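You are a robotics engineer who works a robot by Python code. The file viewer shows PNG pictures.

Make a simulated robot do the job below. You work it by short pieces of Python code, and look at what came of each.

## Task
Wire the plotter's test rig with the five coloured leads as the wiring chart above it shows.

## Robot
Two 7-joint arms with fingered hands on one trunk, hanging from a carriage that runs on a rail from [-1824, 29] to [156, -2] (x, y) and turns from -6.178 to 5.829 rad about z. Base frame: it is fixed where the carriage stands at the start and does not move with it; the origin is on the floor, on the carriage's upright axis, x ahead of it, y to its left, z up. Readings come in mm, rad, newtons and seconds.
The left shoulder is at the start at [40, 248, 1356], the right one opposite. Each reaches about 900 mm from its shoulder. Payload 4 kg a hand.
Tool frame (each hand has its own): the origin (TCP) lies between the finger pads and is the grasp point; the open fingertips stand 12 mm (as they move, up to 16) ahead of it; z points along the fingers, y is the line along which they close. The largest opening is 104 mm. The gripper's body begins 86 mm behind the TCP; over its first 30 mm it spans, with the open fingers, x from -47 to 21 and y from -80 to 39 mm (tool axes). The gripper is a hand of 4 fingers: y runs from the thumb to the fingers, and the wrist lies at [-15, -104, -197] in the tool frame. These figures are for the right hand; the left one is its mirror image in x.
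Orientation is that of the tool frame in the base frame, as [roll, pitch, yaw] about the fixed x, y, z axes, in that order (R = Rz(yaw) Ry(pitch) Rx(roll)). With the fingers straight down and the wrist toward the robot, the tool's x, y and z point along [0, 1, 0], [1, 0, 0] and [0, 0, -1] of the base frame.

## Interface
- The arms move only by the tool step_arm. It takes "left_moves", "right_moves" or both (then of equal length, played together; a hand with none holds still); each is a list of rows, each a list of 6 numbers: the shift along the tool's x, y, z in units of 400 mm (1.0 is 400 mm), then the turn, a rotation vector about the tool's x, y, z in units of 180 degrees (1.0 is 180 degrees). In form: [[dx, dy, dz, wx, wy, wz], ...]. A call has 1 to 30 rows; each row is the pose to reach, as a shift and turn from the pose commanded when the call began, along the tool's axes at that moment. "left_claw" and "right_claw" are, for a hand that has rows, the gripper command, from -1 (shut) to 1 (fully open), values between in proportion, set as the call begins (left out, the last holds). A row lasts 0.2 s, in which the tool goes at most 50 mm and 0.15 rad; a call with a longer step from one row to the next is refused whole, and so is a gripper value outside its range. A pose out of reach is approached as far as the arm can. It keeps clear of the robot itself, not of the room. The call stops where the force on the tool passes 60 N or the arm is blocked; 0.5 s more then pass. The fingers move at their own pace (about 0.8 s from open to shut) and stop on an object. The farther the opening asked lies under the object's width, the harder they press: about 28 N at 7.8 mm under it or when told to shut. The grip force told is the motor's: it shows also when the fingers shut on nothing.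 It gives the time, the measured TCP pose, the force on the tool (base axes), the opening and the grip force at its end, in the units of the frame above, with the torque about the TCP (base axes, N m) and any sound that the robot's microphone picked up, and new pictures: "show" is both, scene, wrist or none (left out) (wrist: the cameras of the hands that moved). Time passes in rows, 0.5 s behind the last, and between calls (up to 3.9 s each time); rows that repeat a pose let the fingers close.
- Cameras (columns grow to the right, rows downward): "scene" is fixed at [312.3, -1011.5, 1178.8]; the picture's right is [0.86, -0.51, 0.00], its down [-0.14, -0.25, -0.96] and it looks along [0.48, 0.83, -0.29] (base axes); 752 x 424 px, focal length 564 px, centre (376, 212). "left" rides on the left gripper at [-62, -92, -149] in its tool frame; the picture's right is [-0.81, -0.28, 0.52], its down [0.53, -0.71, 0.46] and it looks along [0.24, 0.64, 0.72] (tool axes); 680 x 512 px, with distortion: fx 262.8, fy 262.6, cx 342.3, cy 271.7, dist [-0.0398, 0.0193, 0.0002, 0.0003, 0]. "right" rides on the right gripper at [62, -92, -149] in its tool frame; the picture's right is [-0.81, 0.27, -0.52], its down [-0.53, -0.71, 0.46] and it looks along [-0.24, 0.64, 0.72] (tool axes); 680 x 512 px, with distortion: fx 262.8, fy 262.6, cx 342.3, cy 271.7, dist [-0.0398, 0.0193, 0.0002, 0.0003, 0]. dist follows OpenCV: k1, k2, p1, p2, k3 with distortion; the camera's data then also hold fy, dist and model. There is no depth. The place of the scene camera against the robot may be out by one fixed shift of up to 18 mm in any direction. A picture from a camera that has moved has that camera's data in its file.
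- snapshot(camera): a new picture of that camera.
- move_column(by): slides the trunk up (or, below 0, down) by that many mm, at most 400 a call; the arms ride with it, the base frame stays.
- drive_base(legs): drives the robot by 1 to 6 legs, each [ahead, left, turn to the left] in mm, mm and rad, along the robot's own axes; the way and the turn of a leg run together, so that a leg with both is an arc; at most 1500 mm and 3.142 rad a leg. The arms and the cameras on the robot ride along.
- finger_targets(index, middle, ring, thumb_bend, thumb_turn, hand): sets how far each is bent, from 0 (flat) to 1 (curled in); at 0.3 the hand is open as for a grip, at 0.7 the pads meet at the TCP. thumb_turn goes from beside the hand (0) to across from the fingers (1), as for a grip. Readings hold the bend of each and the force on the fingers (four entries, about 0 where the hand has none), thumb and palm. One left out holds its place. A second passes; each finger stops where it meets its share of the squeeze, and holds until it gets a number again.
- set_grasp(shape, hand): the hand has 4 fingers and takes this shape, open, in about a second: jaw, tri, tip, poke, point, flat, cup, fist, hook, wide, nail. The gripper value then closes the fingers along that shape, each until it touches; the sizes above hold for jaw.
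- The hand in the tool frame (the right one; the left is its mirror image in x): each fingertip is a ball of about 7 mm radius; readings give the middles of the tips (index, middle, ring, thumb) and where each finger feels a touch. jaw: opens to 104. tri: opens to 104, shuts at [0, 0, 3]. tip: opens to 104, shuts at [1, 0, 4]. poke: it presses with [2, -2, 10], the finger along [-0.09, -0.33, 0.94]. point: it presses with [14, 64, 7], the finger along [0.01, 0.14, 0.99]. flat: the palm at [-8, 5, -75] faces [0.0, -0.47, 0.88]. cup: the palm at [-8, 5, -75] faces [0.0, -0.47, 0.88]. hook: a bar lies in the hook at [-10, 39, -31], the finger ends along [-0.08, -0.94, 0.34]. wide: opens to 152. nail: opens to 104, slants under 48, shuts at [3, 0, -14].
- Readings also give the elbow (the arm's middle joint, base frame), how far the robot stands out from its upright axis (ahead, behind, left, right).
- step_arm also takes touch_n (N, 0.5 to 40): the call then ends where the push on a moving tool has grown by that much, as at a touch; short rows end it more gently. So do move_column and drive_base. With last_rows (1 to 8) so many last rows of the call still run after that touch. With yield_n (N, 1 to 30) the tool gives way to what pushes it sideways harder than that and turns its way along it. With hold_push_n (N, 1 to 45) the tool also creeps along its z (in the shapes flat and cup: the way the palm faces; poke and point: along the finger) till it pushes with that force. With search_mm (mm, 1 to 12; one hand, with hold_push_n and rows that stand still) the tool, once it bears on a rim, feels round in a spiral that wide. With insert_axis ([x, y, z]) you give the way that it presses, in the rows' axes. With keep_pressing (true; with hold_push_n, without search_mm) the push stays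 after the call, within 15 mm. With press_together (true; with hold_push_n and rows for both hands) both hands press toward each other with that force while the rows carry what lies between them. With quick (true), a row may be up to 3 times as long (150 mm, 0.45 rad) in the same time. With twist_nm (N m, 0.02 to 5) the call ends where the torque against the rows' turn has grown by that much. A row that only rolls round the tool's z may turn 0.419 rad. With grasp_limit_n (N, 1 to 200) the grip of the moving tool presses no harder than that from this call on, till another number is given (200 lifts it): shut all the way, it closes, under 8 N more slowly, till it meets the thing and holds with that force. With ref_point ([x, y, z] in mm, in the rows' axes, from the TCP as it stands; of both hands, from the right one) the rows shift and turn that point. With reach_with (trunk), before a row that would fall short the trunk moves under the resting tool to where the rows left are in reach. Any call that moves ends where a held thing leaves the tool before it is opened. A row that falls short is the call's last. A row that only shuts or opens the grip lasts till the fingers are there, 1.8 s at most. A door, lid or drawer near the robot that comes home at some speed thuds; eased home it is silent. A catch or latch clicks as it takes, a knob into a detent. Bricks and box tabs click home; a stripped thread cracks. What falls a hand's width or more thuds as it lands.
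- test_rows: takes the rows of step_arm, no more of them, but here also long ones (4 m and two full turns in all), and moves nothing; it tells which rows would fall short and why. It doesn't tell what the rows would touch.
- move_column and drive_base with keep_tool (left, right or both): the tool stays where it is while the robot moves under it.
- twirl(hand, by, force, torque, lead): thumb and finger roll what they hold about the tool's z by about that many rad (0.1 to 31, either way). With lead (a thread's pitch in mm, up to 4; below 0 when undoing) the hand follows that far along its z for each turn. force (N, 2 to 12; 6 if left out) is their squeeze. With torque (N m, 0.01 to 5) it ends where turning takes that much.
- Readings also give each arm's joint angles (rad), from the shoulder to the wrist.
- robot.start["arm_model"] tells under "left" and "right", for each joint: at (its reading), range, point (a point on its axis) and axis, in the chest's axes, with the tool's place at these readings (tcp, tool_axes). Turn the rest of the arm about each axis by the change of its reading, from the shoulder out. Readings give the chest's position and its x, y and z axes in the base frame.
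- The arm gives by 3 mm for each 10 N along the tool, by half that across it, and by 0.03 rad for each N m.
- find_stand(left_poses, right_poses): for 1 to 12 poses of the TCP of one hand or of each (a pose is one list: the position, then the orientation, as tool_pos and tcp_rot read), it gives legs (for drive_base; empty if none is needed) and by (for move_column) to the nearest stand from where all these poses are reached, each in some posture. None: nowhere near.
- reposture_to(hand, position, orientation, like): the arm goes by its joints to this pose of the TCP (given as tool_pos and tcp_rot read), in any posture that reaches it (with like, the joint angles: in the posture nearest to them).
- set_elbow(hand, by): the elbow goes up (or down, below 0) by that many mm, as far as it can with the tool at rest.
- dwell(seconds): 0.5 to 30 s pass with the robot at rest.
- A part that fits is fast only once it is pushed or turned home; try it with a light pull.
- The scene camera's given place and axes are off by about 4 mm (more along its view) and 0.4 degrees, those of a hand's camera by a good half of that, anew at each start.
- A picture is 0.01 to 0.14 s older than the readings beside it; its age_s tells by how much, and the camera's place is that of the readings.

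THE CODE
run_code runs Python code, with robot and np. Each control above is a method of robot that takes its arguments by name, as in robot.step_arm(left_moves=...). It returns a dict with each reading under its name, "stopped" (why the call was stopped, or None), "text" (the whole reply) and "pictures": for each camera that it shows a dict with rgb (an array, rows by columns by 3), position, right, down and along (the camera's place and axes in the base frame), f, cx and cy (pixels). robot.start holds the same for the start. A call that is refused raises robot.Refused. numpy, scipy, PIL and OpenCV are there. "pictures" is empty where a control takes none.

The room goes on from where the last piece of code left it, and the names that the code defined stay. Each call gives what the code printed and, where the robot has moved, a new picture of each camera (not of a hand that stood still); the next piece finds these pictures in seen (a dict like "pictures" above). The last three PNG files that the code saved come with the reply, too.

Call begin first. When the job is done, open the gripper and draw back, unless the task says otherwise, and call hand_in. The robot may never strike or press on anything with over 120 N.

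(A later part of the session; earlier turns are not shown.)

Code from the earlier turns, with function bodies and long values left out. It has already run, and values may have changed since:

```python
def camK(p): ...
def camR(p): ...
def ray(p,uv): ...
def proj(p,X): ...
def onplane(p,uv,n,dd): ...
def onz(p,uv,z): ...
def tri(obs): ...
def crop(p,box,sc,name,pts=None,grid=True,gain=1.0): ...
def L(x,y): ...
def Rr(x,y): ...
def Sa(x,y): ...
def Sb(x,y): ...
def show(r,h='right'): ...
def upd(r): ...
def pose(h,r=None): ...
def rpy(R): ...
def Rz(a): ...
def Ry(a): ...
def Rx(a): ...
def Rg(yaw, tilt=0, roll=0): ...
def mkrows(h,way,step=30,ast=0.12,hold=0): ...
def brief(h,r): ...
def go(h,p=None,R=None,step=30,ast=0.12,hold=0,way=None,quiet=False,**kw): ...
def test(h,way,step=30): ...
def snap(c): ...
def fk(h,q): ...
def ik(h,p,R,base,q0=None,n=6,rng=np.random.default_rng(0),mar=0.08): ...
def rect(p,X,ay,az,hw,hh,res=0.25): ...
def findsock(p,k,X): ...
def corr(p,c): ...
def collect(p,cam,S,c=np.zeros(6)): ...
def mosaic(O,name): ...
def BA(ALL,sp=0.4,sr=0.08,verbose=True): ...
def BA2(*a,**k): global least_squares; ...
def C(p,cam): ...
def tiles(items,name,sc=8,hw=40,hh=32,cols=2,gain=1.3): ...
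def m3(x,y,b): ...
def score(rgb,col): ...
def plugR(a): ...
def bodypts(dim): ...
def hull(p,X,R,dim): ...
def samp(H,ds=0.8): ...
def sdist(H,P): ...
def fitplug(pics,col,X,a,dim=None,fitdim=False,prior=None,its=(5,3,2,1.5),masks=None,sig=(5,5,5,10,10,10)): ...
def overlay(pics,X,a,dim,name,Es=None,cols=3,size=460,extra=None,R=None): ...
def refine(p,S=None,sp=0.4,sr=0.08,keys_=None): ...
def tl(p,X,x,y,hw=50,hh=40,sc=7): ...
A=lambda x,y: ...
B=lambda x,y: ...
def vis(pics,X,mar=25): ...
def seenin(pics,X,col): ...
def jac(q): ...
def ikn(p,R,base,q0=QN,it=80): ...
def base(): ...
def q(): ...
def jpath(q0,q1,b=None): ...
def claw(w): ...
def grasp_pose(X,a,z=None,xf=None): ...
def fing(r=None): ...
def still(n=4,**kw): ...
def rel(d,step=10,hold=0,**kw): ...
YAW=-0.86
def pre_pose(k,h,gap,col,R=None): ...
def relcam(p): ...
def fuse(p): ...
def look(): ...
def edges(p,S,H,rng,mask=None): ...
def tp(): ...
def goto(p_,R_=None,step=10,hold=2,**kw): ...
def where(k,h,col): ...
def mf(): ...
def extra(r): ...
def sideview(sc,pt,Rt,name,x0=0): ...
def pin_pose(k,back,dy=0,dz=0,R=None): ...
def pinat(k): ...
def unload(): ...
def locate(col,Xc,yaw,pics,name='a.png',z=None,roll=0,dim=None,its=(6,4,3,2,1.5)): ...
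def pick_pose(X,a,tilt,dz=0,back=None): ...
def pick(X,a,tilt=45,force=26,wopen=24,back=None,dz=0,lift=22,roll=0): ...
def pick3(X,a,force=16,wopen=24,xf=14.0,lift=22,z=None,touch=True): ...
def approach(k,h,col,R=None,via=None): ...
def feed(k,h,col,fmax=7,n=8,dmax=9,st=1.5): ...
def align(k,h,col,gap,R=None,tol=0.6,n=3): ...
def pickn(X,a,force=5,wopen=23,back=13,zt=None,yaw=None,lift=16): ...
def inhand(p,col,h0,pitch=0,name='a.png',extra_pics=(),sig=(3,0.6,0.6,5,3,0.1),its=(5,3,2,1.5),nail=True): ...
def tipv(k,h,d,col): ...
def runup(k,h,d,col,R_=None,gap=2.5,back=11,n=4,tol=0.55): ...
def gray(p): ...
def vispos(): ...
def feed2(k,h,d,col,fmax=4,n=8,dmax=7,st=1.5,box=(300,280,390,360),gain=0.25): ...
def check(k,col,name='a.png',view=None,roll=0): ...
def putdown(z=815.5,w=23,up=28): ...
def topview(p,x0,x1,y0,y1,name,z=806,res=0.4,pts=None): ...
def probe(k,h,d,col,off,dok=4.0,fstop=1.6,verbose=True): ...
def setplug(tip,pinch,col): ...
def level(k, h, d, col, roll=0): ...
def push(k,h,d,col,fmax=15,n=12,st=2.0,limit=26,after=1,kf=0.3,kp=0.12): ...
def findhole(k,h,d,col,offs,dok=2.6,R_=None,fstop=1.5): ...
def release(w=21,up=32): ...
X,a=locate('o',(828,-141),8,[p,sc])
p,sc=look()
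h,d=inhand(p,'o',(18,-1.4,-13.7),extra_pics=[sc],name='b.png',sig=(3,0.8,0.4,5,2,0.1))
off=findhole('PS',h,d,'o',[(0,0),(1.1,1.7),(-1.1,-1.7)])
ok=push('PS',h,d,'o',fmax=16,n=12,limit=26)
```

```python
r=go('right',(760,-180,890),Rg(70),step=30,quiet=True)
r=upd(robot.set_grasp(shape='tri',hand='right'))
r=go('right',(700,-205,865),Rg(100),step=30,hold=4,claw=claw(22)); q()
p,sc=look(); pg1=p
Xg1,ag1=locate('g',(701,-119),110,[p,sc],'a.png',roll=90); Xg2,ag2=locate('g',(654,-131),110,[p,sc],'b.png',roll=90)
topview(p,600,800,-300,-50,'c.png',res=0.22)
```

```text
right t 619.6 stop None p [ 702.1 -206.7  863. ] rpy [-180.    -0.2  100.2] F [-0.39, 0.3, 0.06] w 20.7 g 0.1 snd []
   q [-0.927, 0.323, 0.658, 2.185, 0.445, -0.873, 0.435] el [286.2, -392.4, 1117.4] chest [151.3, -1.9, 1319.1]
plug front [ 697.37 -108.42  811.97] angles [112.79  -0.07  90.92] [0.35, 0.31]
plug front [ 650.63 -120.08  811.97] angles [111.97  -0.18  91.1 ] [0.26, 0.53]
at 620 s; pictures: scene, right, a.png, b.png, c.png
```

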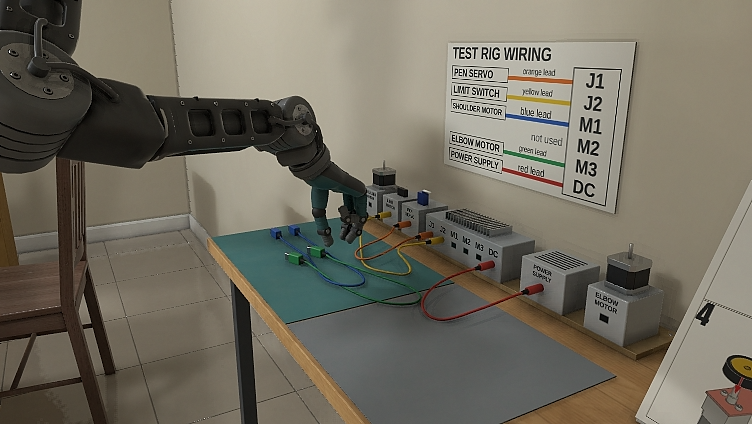

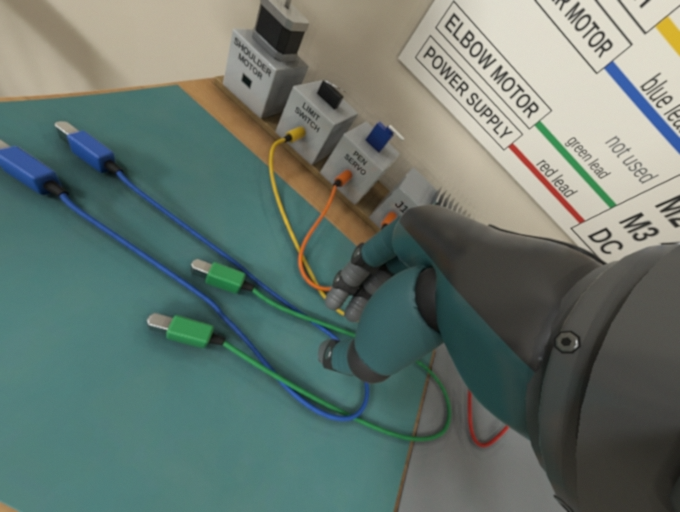

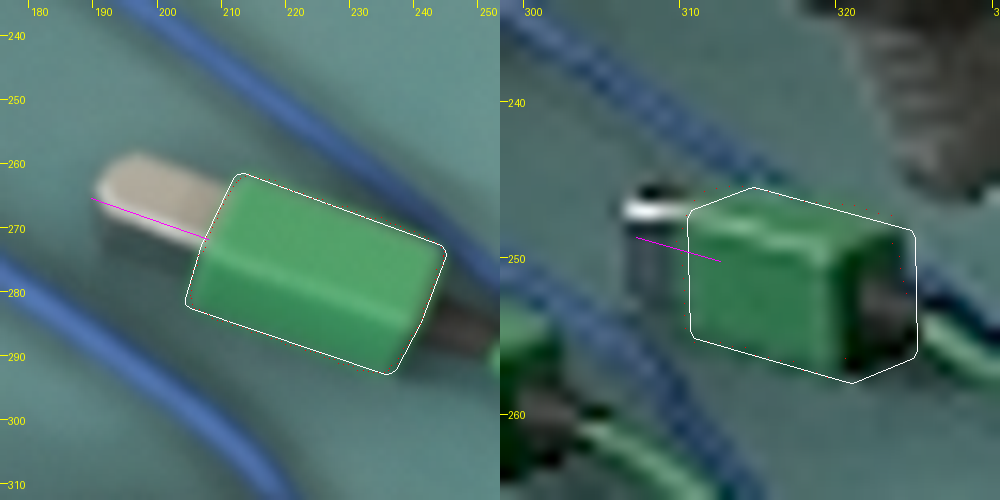

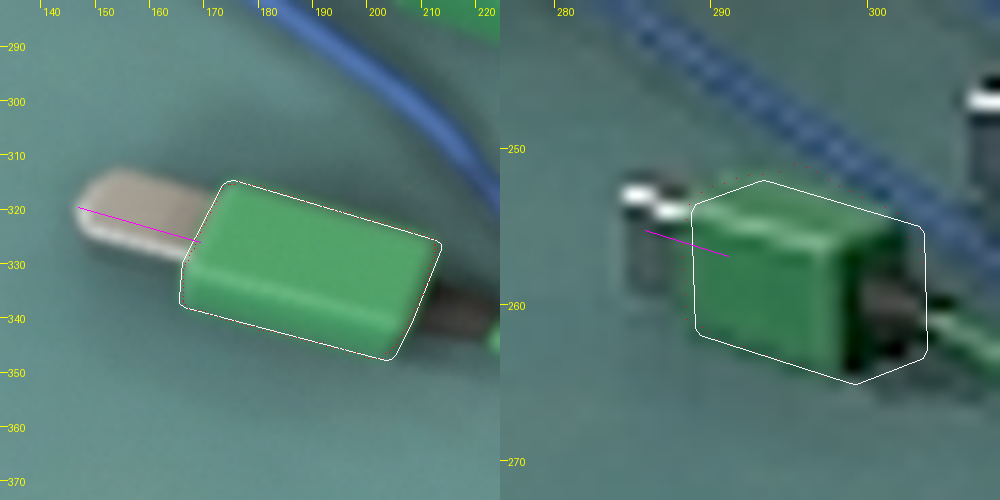

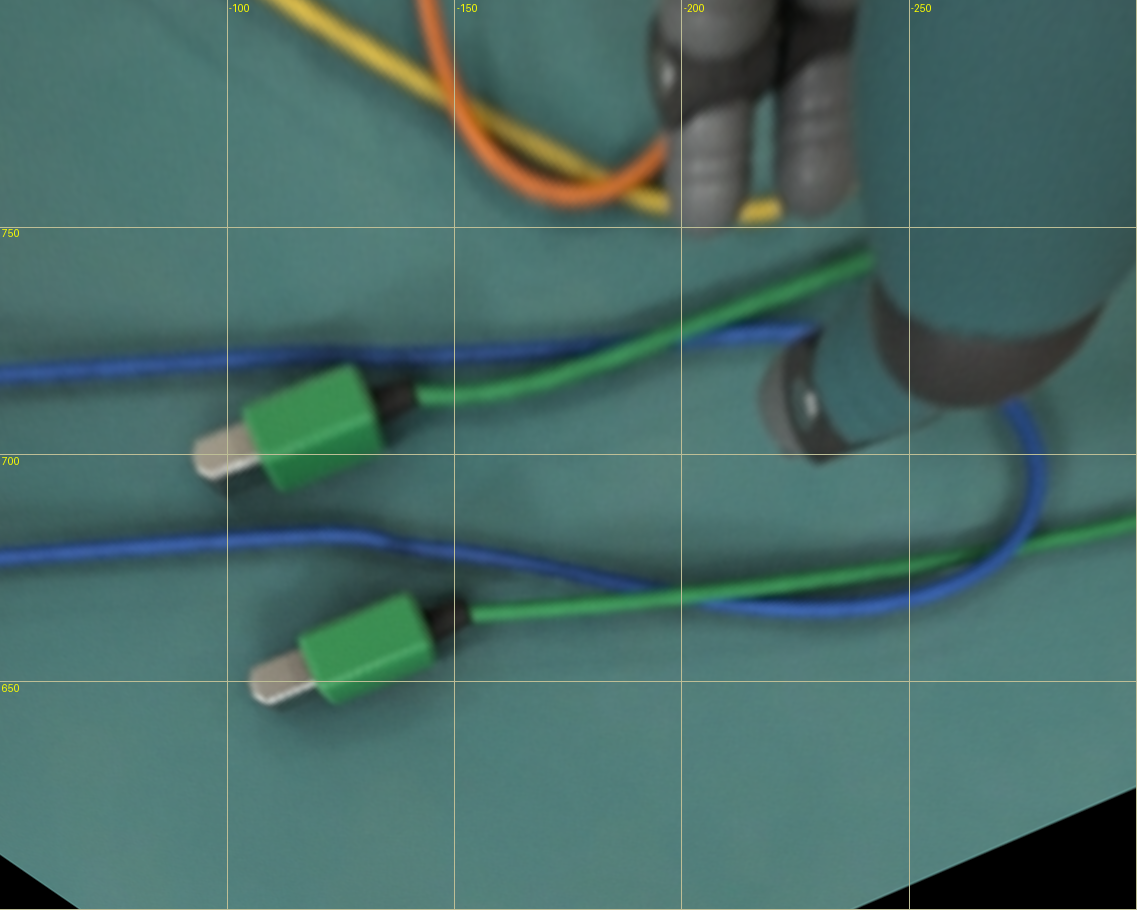

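```python
r=pick3(Xg1,ag1,force=8,wopen=20,xf=13.3,lift=0,z=819.6,touch=False)
r=rel((0,0,45),step=7,hold=1); fing()
r=go('right',way=[((705,-250,875),Rg(80)),((700,-400,870),Rg(40))],step=14,ast=0.08); fing(); q()
```

```text
right t 622.3 stop None p [ 702.6 -119.8  827. ] rpy [179.7  -0.5 112.9] F [0.18, -0.28, 0.0] w 19.5 g 0.1 snd []
   q [-0.784, 0.405, 0.438, 2.098, 0.38, -0.826, 0.361] el [329.8, -375.5, 1092.5] chest [151.4, -2.0, 1319.1]
right t 623.9 stop None p [ 703.2 -120.4  819.1] rpy [179.7  -0.5 112.9] F [0.0, -0.24, -0.21] w 19.5 g 0.1 snd []
   tips [[8.3, 16.6, 3.9], [-8.4, 16.6, 3.7], [-25.3, -6.7, -54.7], [0.0, -18.2, 2.6]] ff [0.0, 0.0, 0.0, 0.1, 0.1, 0.1] Tq [-0.03, -0.02, -0.01] [('right_touch', [[3.2, 4.6, -11.5], None, None, [3.8, -7.4, -13.0]])]
   at [ 703.27 -120.36  819.06] aim [ 702.52 -120.68  819.6 ]
right t 625.9 stop None p [ 703.2 -120.3  819.2] rpy [179.7  -0.5 112.8] F [0.0, -0.13, 0.15] w 7.5 g 7.9 snd []
   tips [[8.6, 10.1, 4.1], [-9.1, 10.0, 4.2], [-25.4, -4.1, -65.3], [-0.3, -13.3, 2.1]] ff [4.3, 3.9, 0.0, 0.0, 8.2, 0.0] Tq [0.01, -0.01, 0.03] [('right_touch', [[9.0, 4.4, 4.1], [-9.1, 4.5, 4.4], None, [0.9, -8.4, 2.7]])]
right t 627.7 stop None p [ 702.8 -120.   863.9] rpy [179.7  -0.5 112.8] F [1.1, 0.2, -1.0] w 7.3 g 8.1 snd []
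   tips [[8.6, 10.1, 4.1], [-9.1, 10.0, 4.2], [-24.5, -4.2, -65.6], [-0.3, -13.3, 2.1]] ff [4.3, 3.9, 0.0, 0.0, 8.1, 0.1] Tq [-0.04, 0.0, 0.02] [('right_touch', [[8.7, 6.4, 3.7], [-8.9, 4.6, 3.8], None, [-0.2, -8.3, 2.2]])]
right t 632.3 stop None p [ 699.1 -400.8  872.7] rpy [179.9   0.2  40.2] F [0.1, 0.3, -0.5] w 6.9 g 7.8 snd []
   tips [[8.6, 10.1, 4.1], [-7.8, 11.5, 4.0], [-24.5, -4.2, -65.6], [-0.3, -13.3, 2.1]] ff [4.3, 3.6, 0.0, 0.0, 8.1, 0.0] Tq [0.0, -0.01, 0.03] [('right_touch', [[9.3, 4.2, 3.8], [-8.3, 5.2, 3.9], None, [-0.1, -7.5, 3.4]])]
   q [-0.698, 0.108, 0.983, 2.039, 0.098, -1.269, 0.97] el [268.5, -326.2, 1062.8] chest [151.3, -2.1, 1319.5]
at 632 s; pictures: scene, right
```

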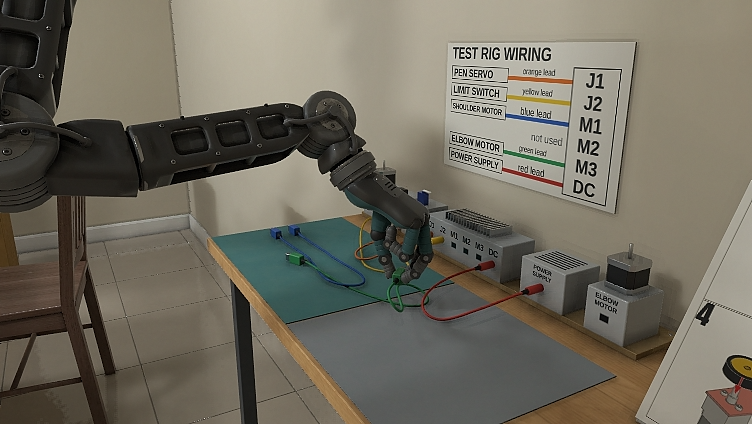

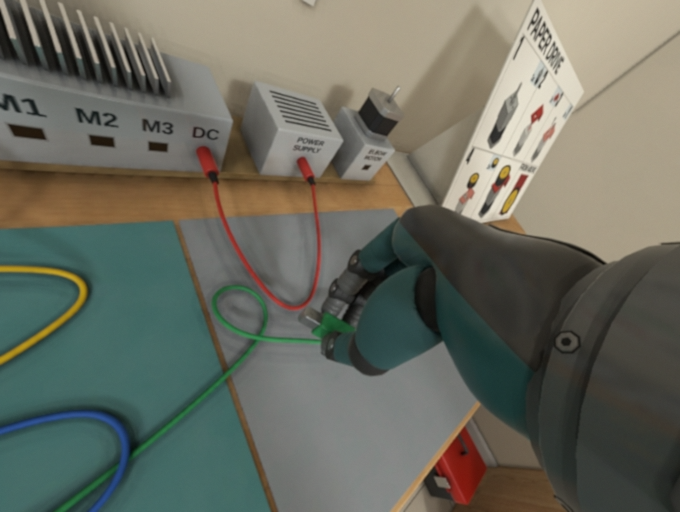

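```python
p,sc=look()
from PIL import Image
Image.fromarray(p['rgb']).save('a.png'); Image.fromarray(sc['rgb']).save('b.png')
topview(sc,540,900,-640,90,'c.png',res=.5)
print(pose('right'), q(), fing())
```

```text
   q [-0.698, 0.108, 0.983, 2.039, 0.098, -1.269, 0.97] el [268.5, -326.2, 1062.8] chest [151.3, -2.1, 1319.5]
   tips [[8.6, 10.1, 4.1], [-7.8, 11.5, 4.0], [-24.5, -4.2, -65.6], [-0.3, -13.3, 2.1]] ff [4.3, 3.6, 0.0, 0.0, 8.1, 0.0] Tq [0.0, -0.01, 0.03] [('right_touch', [[9.3, 4.2, 3.8], [-8.3, 5.2, 3.9], None, [-0.1, -7.5, 3.4]])]
(array([ 699.1, -400.8,  872.7]), array([[ 0.76,  0.65, -0.  ],
       [ 0.65, -0.76, -0.  ],
       [-0.  ,  0.  , -1.  ]])) None None
at 632 s; pictures: a.png, b.png, c.png
```

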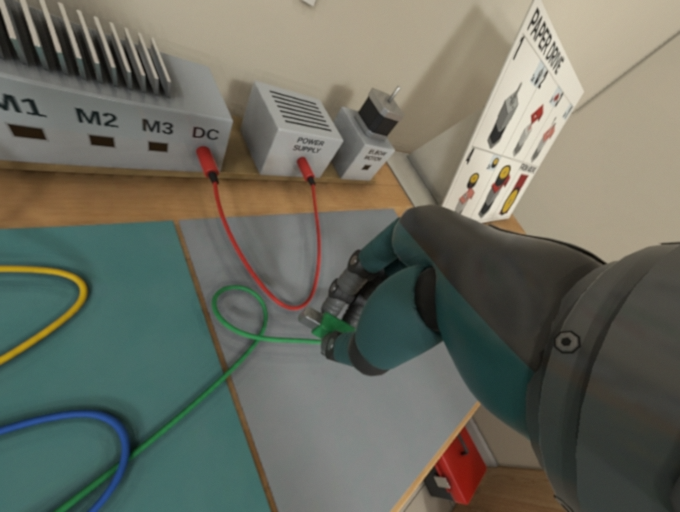

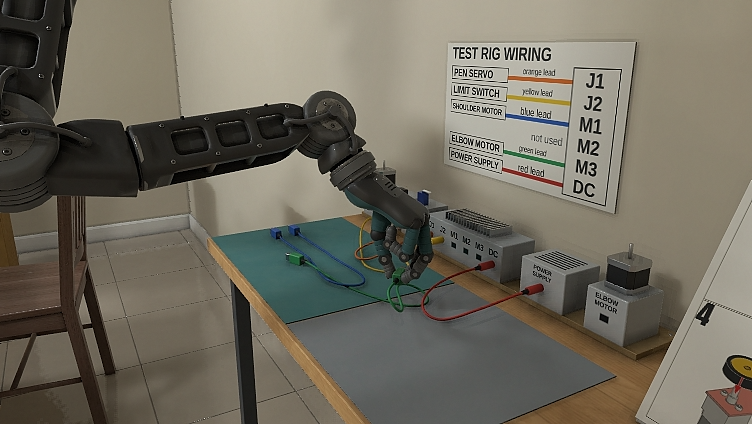

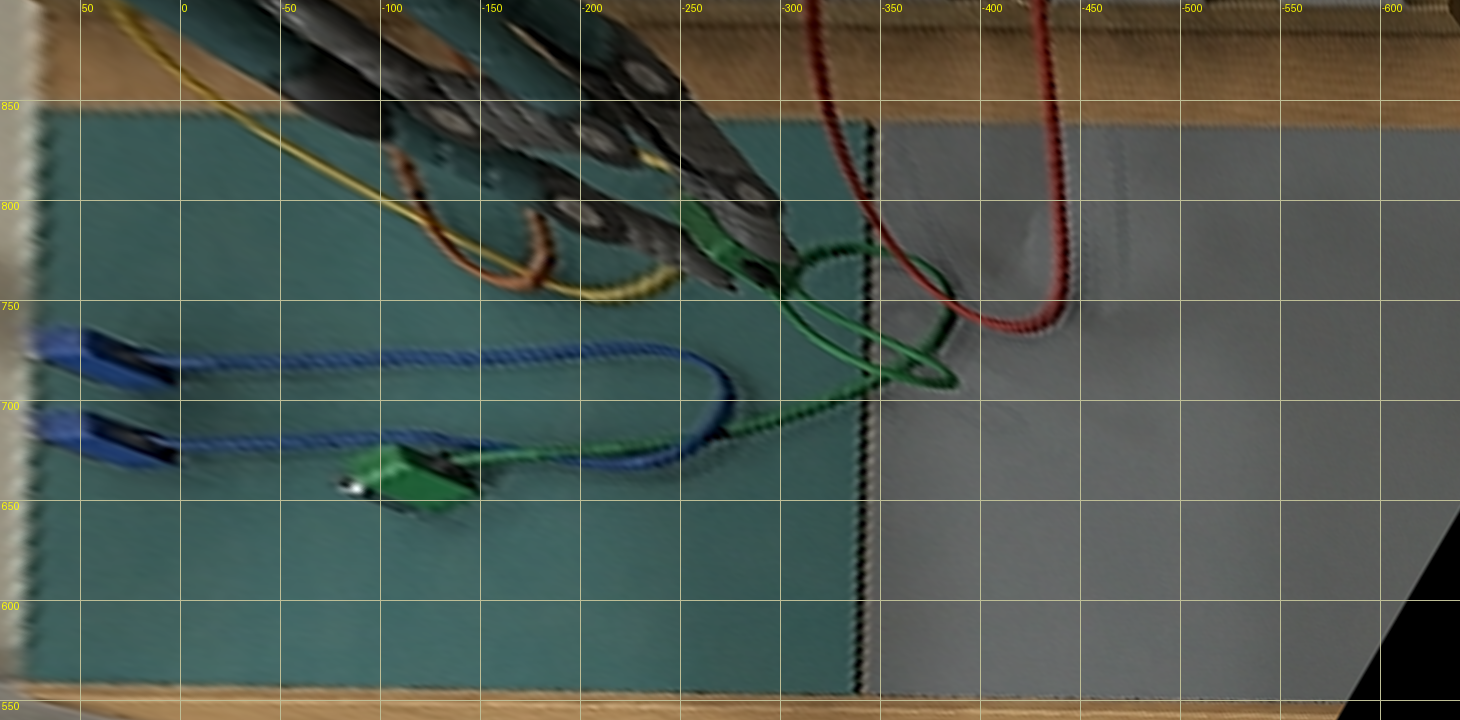

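```python
print(test('right',[((720,-470,885),Rg(25)),((745,-545,860),Rg(5)),((745,-545,819),Rg(5))]))
r=go('right',(718,-470,885),Rg(25),step=15,ast=0.08,hold=1); fing()
p1,sc1=look(); Image.fromarray(p1['rgb']).save('a.png')
r=go('right',(745,-545,860),Rg(5),step=15,ast=0.08,hold=1); fing(); q()
p,sc=look()
Image.fromarray(p['rgb']).save('b.png')
topview(sc,540,900,-640,90,'c.png',res=.5)
```

```text
every row is in reach
right fingertips at the last pose, as now bent (base frame): [[756.0, -554.0, 813.0], [739.0, -557.0, 813.0], [720.0, -543.0, 883.0], [745.0, -532.0, 814.0]]
right t 633.9 stop None p [ 717.4 -468.8  883.4] rpy [-179.8   -0.1   25. ] F [-0.7, 0.4, 0.0] w 6.9 g 8.3 snd []
   tips [[8.6, 10.1, 4.1], [-7.8, 11.5, 4.0], [-24.5, -4.2, -65.6], [-0.3, -13.3, 2.1]] ff [4.4, 3.7, 0.0, 0.0, 8.0, 0.0] Tq [0.0, -0.01, 0.0] [('right_touch', [[9.1, 4.4, 4.1], [-9.0, 6.3, 4.3], None, [0.0, -7.5, 3.2]])]
right t 635.6 stop None p [ 745.3 -548.7  860.2] rpy [179.6   0.2   5. ] F [-0.5, 0.4, -0.2] w 6.6 g 7.6 snd []
   tips [[8.6, 10.1, 4.1], [-7.8, 11.5, 4.0], [-24.5, -4.2, -65.6], [-0.3, -13.3, 2.1]] ff [4.5, 3.5, 0.1, 0.0, 8.0, 0.0] Tq [0.0, 0.0, -0.03] [('right_touch', [[9.1, 5.9, 3.5], [-8.0, 5.0, 4.3], None, [0.1, -8.6, 2.5]])]
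   q [-0.461, 0.396, 1.166, 1.496, -0.037, -1.426, 1.236] el [386.3, -334.2, 1056.5] chest [151.2, -1.9, 1319.1]
at 636 s; pictures: scene, right, a.png, b.png, c.png
```

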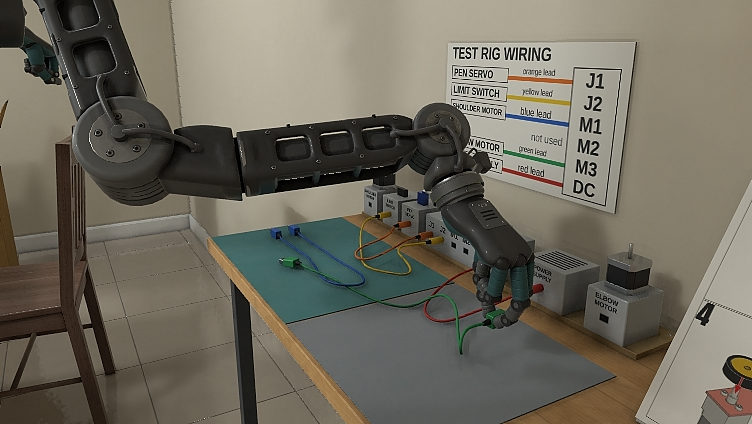

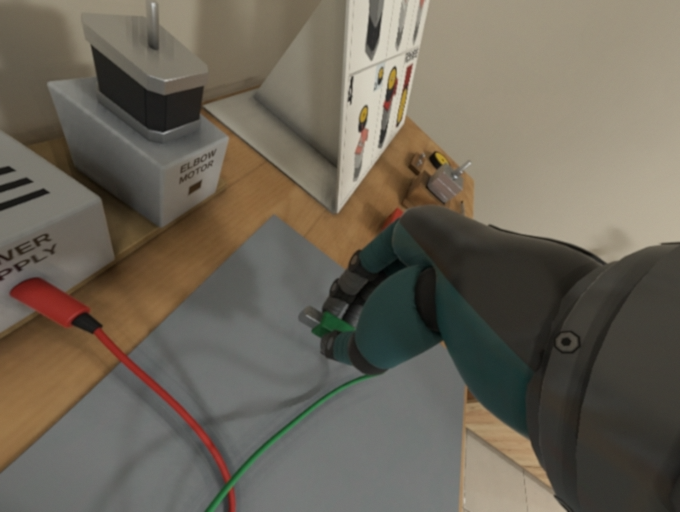

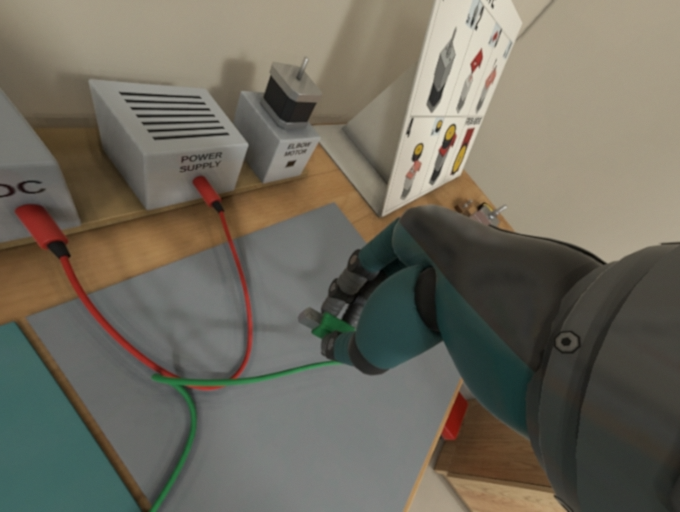

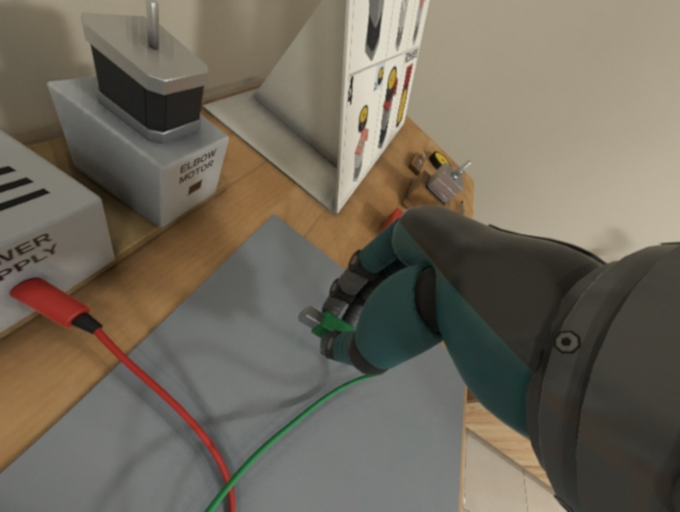

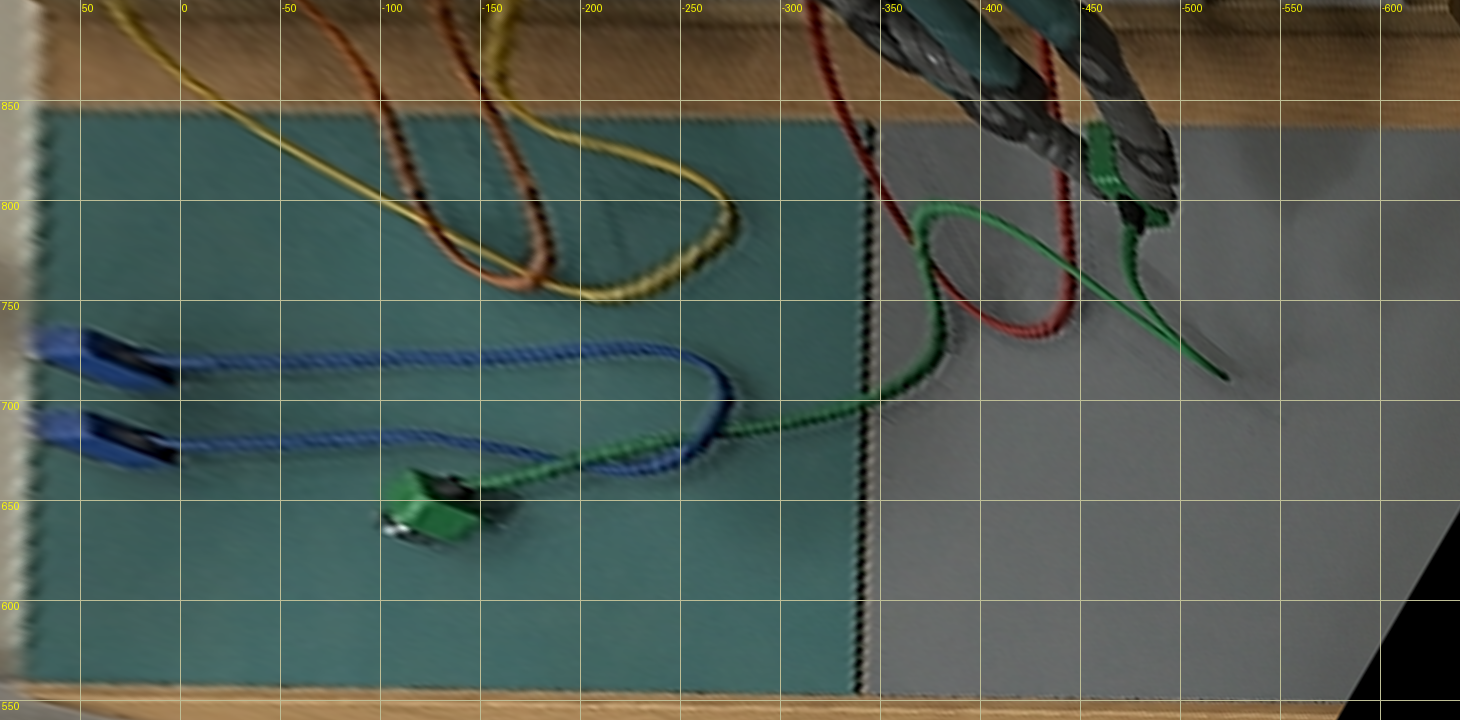

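```python
r=go('right',(755,-548,835),Rg(5),step=8,hold=1,quiet=True)
putdown(z=819,w=30,up=0.1); fing()
p,sc=look()
crop(p,(260,250,420,390),5,'a.png',gain=1.3)
crop(sc,(250,210,400,310),6,'b.png',gain=1.3)
crop(sc,(420,280,570,380),6,'c.png',gain=1.3)
print(p['tool'])
```

```text
right t 639.7 stop stopped in row 6 (right hand): the force on the tool changed by as much as was asked; the commanded pose now lies on the row's line, as far along as the tool got p [ 755.4 -544.1  818.7] rpy [-180.    -0.1    4.5] F [-0.5, 0.0, 0.9] w 6.6 g 8.0 snd []
right t 641.6 stop None p [ 755.3 -544.1  818.5] rpy [-180.    -0.1    4.5] F [0.05, 0.12, 0.05] w 28.9 g 0.0 snd []
right t 642.2 stop None p [ 756.5 -546.1  817.8] rpy [-180.    -0.1    4.5] F [-0.9, -0.6, 0.0] w 28.9 g 0.1 snd []
   tips [[8.7, 21.8, 4.7], [-8.4, 22.3, 3.8], [-25.6, -6.7, -54.7], [-0.8, -23.2, 3.3]] ff [0.1, 0.0, 0.1, 0.0, 0.1, 0.1] Tq [0.0, 0.0, -0.01] [('right_touch', [[9.1, 5.3, 4.6], [-8.6, 5.8, 3.9], None, [0.2, -7.5, 3.0]])]
(array([ 756.65, -545.55,  817.97]), array([[ 1.  ,  0.08,  0.  ],
       [ 0.08, -1.  ,  0.  ],
       [ 0.  , -0.  , -1.  ]]))
at 642 s; pictures: scene, right, a.png, b.png, c.png
```

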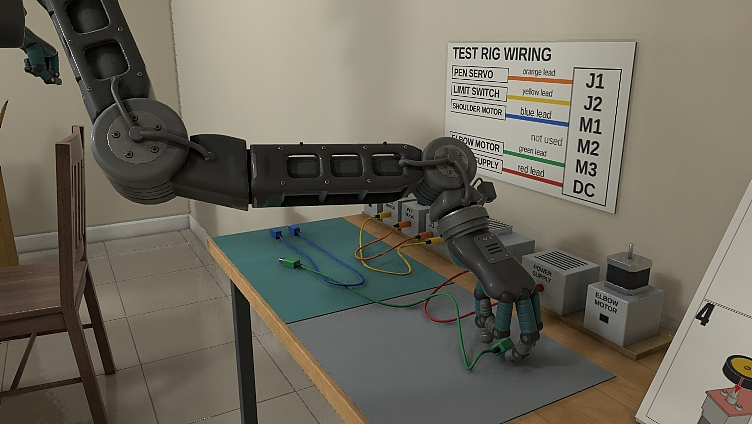

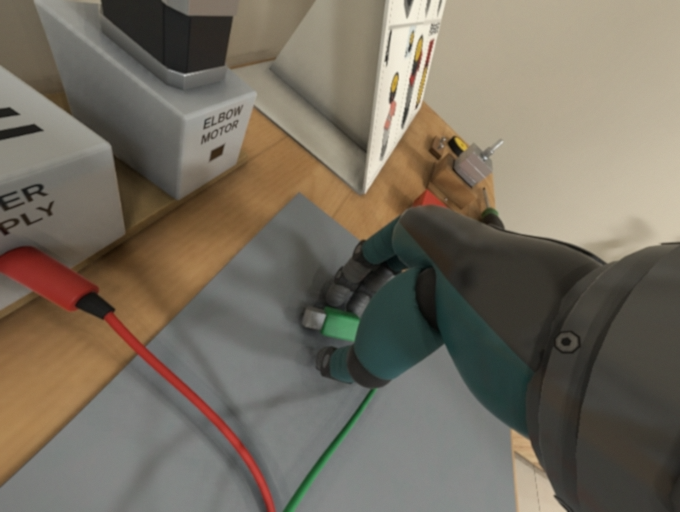

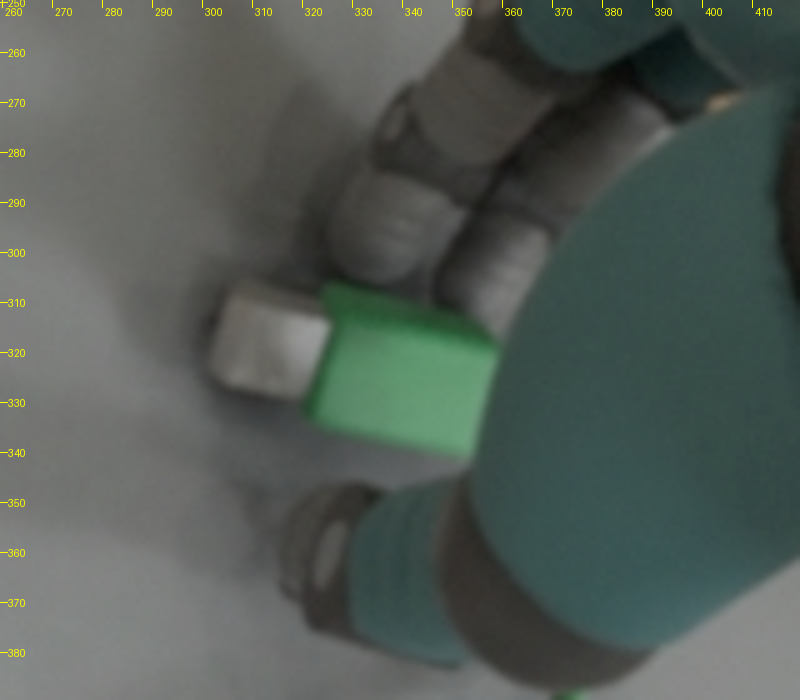

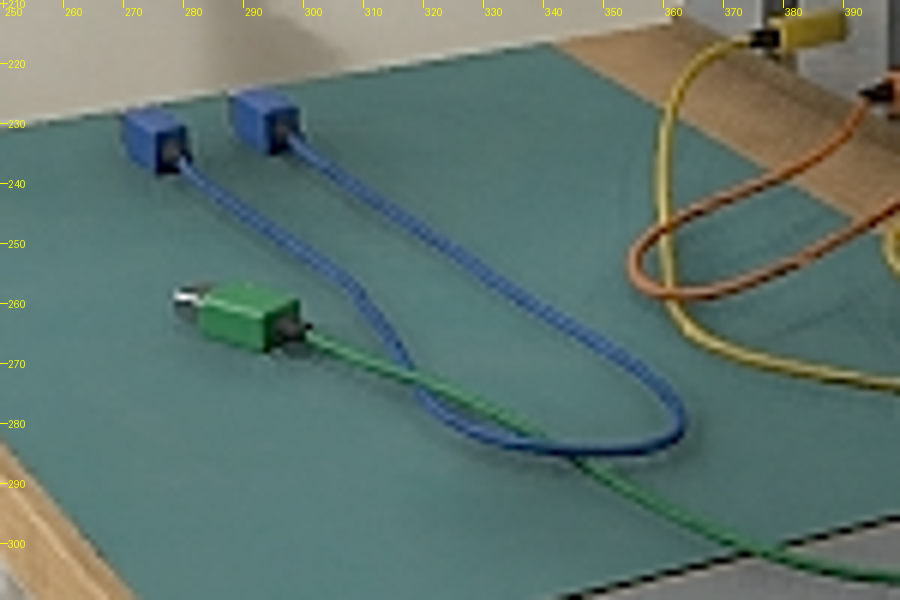

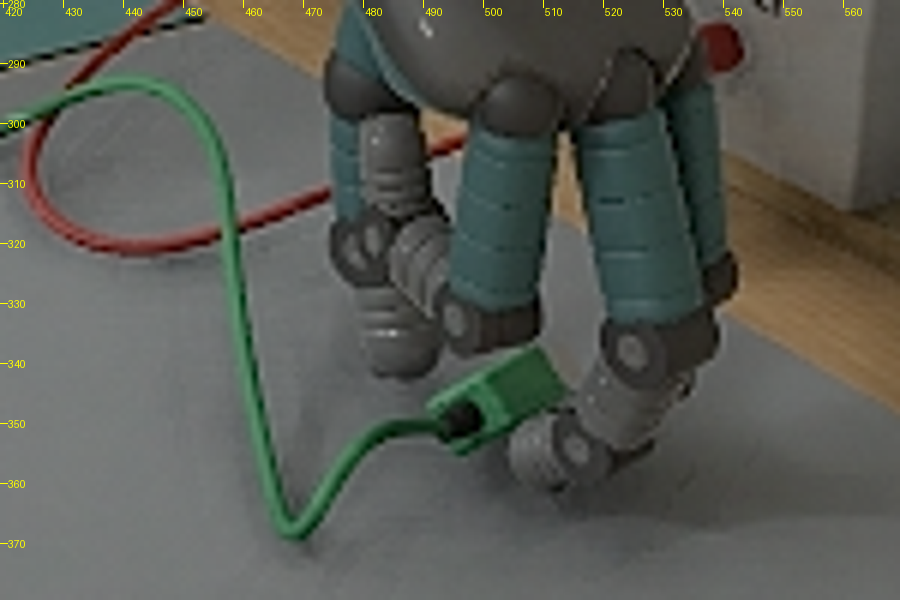

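```python
r=still(6,claw=claw(56)); fing()
p,sc=look()
crop(p,(260,250,420,390),5,'a.png',gain=1.3)
crop(sc,(420,280,570,380),6,'c.png',gain=1.3)
print(p['tool'])
```

```text
right t 643.9 stop None p [ 756.4 -546.1  817.8] rpy [-180.    -0.1    4.5] F [0.0, -0.35, -0.01] w 54.9 g 0.1 snd []
   tips [[8.2, 34.1, 3.8], [-7.7, 35.3, 3.6], [-25.6, -6.7, -54.7], [0.0, -36.6, 3.3]] ff [0.1, 0.0, 0.1, 0.0, 0.0, 0.0] Tq [-0.02, -0.03, 0.0] [('right_touch', [[9.1, 5.3, 4.6], [-8.6, 5.8, 3.9], None, [0.2, -7.5, 3.0]])]
(array([ 756.55, -545.5 ,  817.97]), array([[ 1.  ,  0.08,  0.  ],
       [ 0.08, -1.  ,  0.  ],
       [ 0.  , -0.  , -1.  ]]))
at 644 s; pictures: scene, right, a.png, c.png
```

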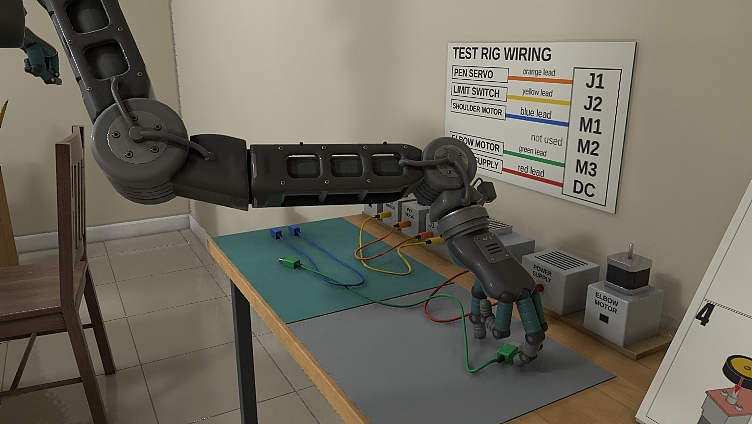

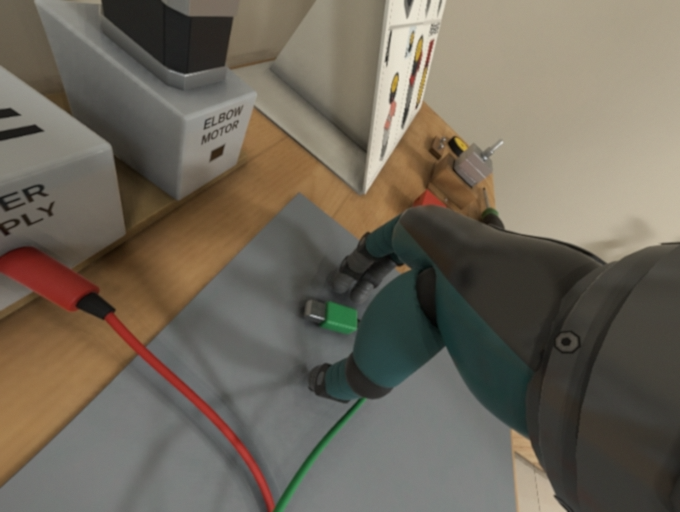

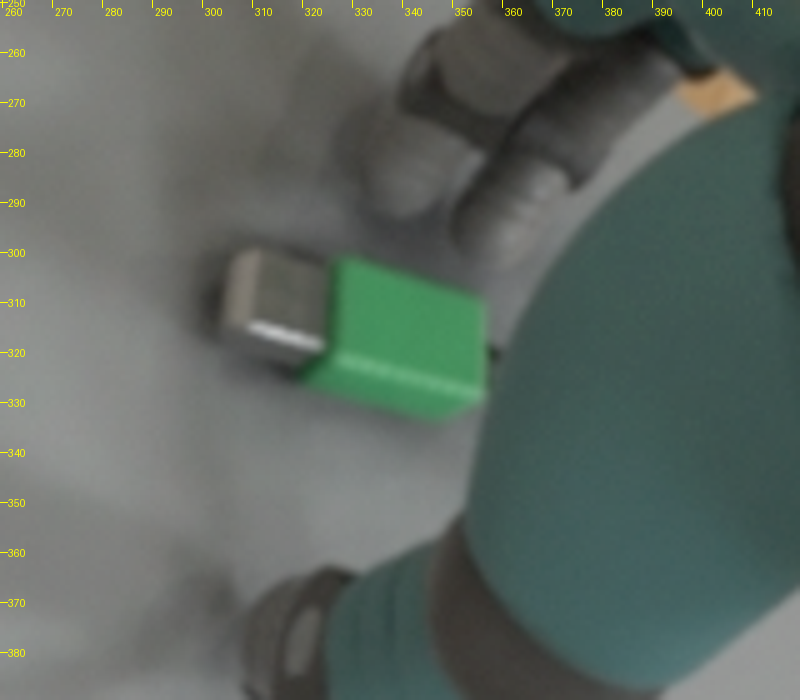

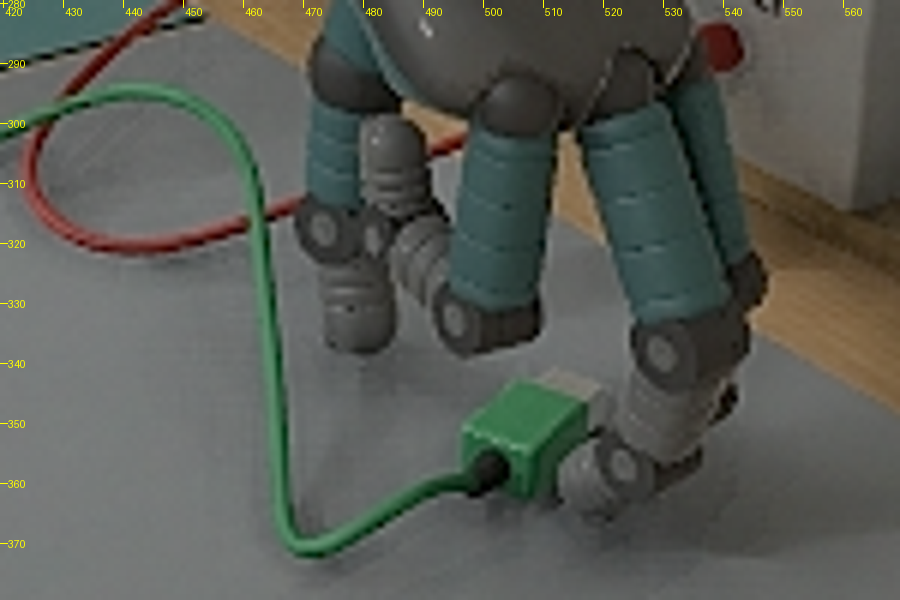

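```python
r=rel((0,0,30),step=6,hold=1)
r=go('right',(705,-565,860),Rg(5),step=15,hold=2)
p,sc=look()
X,a=locate('g',(755,-560),5,[p,sc],'a.png',roll=0)
topview(sc,540,900,-640,90,'c.png',res=.5)
```

```text
right t 645.3 stop None p [ 756.  -545.9  846.1] rpy [-180.    -0.2    4.5] F [-0.6, -0.5, -0.5] w 55.0 g 0.2 snd []
right t 646.5 stop None p [ 706.3 -566.5  861.2] rpy [-179.8   -0.1    5.2] F [-0.34, -0.43, 0.36] w 55.0 g 0.0 snd []
plug front [ 768.65 -552.1   810.1 ] angles [20.18 -0.73  0.46] [0.45, 0.66]
at 647 s; pictures: scene, right, a.png, c.png
```

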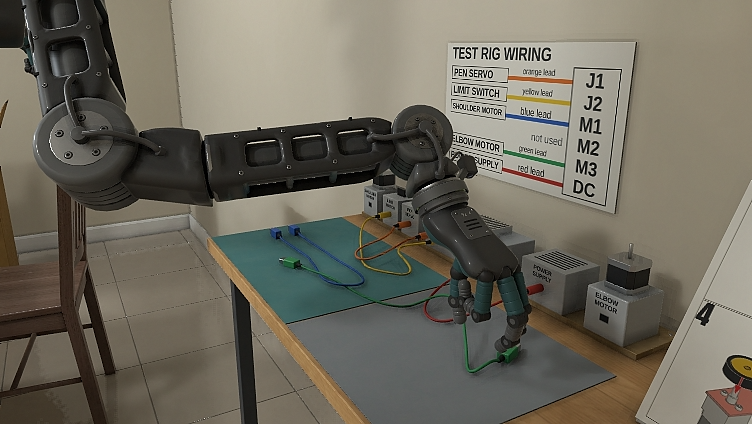

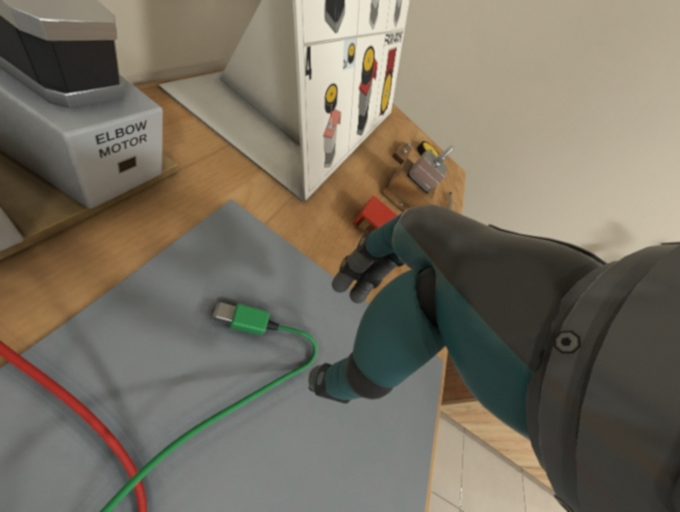

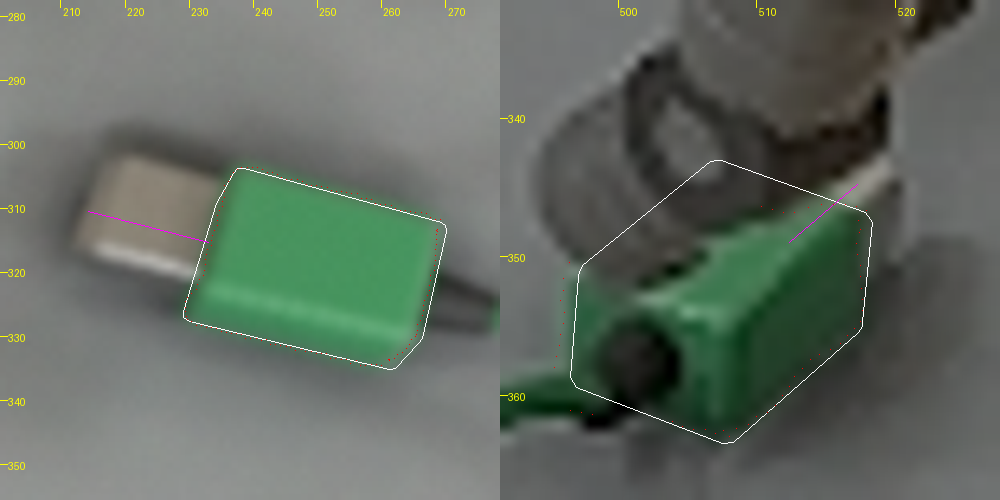

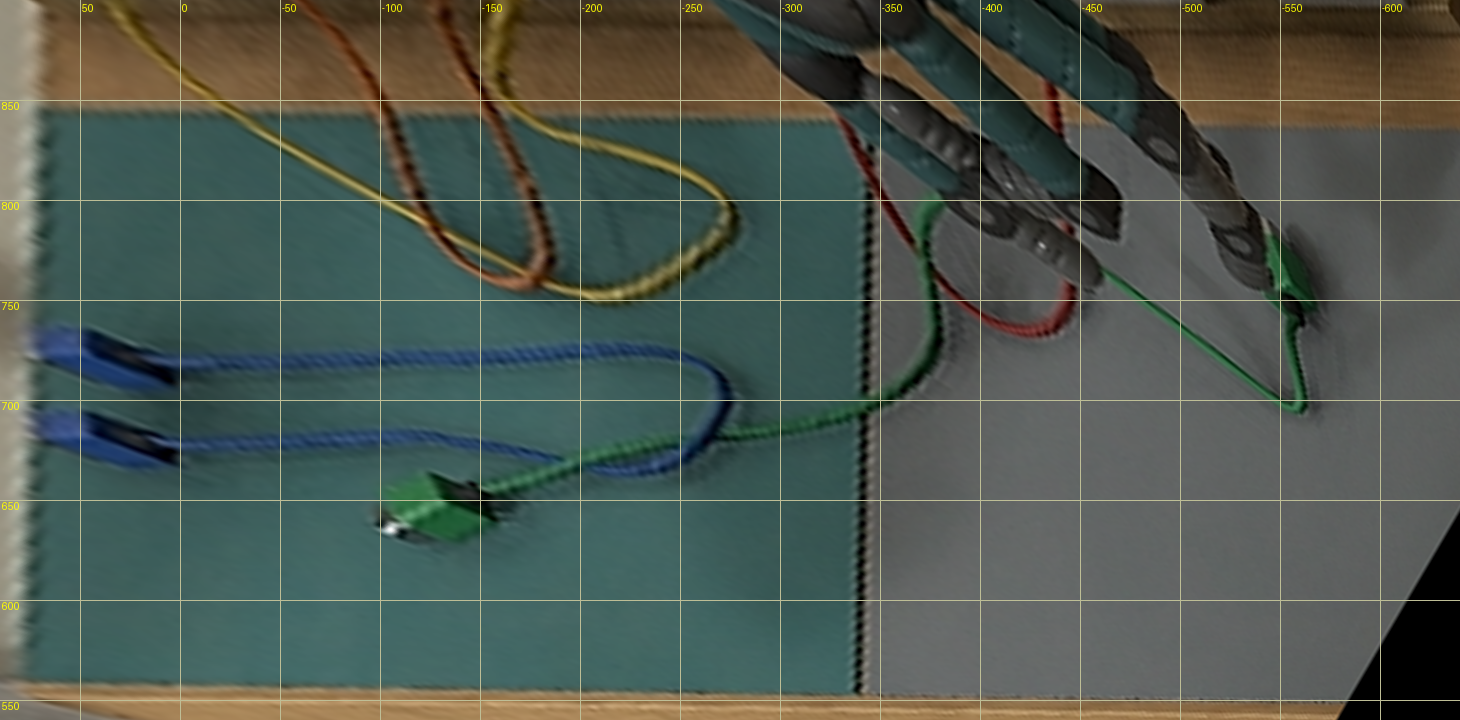

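```python
r=go('right',(735,-555,865),Rg(20),step=15,hold=1,quiet=True)
r=upd(robot.set_grasp(shape='nail',hand='right'))
r=pickn(X,a,force=6,wopen=28,back=14.5,lift=18)
p,sc=look()
h,d=inhand(p,'g',(18,-1.4,-13.7),extra_pics=[sc],name='a.png',sig=(3,0.8,0.4,5,2,2))
```

```text
right t 651.8 stop None p [ 752.4 -558.2  801.7] rpy [179.6  -0.2  20.2] F [-0.17, 0.52, -0.22] w 28.2 g 0.0 snd []
   q [-0.492, 0.384, 1.124, 1.34, 0.049, -1.096, 1.061] el [378.7, -337.4, 1058.3] chest [151.4, -2.0, 1319.4]
right t 653.7 stop stopped in row 6 (right hand): the force on the tool changed by as much as was asked; the commanded pose now lies on the row's line, as far along as the tool got p [ 754.3 -559.2  794.5] rpy [179.6  -0.2  20.2] F [0.1, -0.8, 1.6] w 28.2 g 0.1 snd []
   tips [[2.0, 20.6, -13.7], [-9.2, -4.5, -47.7], [-25.6, -6.7, -54.7], [2.2, -22.1, -15.2]] ff [1.1, 0.0, 0.0, 0.0, 0.0, 0.0] Tq [0.0, -0.01, 0.0] [('right_touch', [[5.7, 16.8, -6.6], None, None, None])]
   at [ 753.25 -558.95  794.78] aim [ 752.19 -559.22  796.3 ]
right t 656.6 stop None p [ 754.6 -559.2  794.5] rpy [179.5  -0.2  20.2] F [-1.04, -0.05, 3.27] w 12.8 g 6.5 snd []
   tips [[3.2, 13.5, -13.9], [-9.3, -2.4, -58.6], [-25.1, -4.3, -66.2], [3.1, -15.1, -15.8]] ff [9.1, 0.0, 0.1, 0.0, 6.9, 0.0] Tq [0.01, -0.01, 0.02] [('right_touch', [[2.5, 8.8, -10.5], None, None, [1.4, -9.6, -13.0]])]
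right t 657.8 stop None p [ 752.3 -559.8  810.8] rpy [179.6  -0.2  20.2] F [-0.26, -0.22, 0.12] w 12.5 g 6.3 snd []
   tips [[3.2, 13.5, -13.9], [-9.3, -2.4, -58.6], [-25.1, -4.3, -66.2], [3.1, -15.1, -15.8]] ff [5.7, 0.0, 0.0, 0.0, 5.7, 0.1] Tq [-0.03, 0.0, -0.01] [('right_touch', [[2.5, 8.0, -12.4], None, None, [2.1, -8.6, -12.8]])]
in tool [ 18.45  -0.09 -13.93] dir deg y,z [ 1.18 -0.3 ] [0.26]
at 658 s; pictures: scene, right, a.png
```

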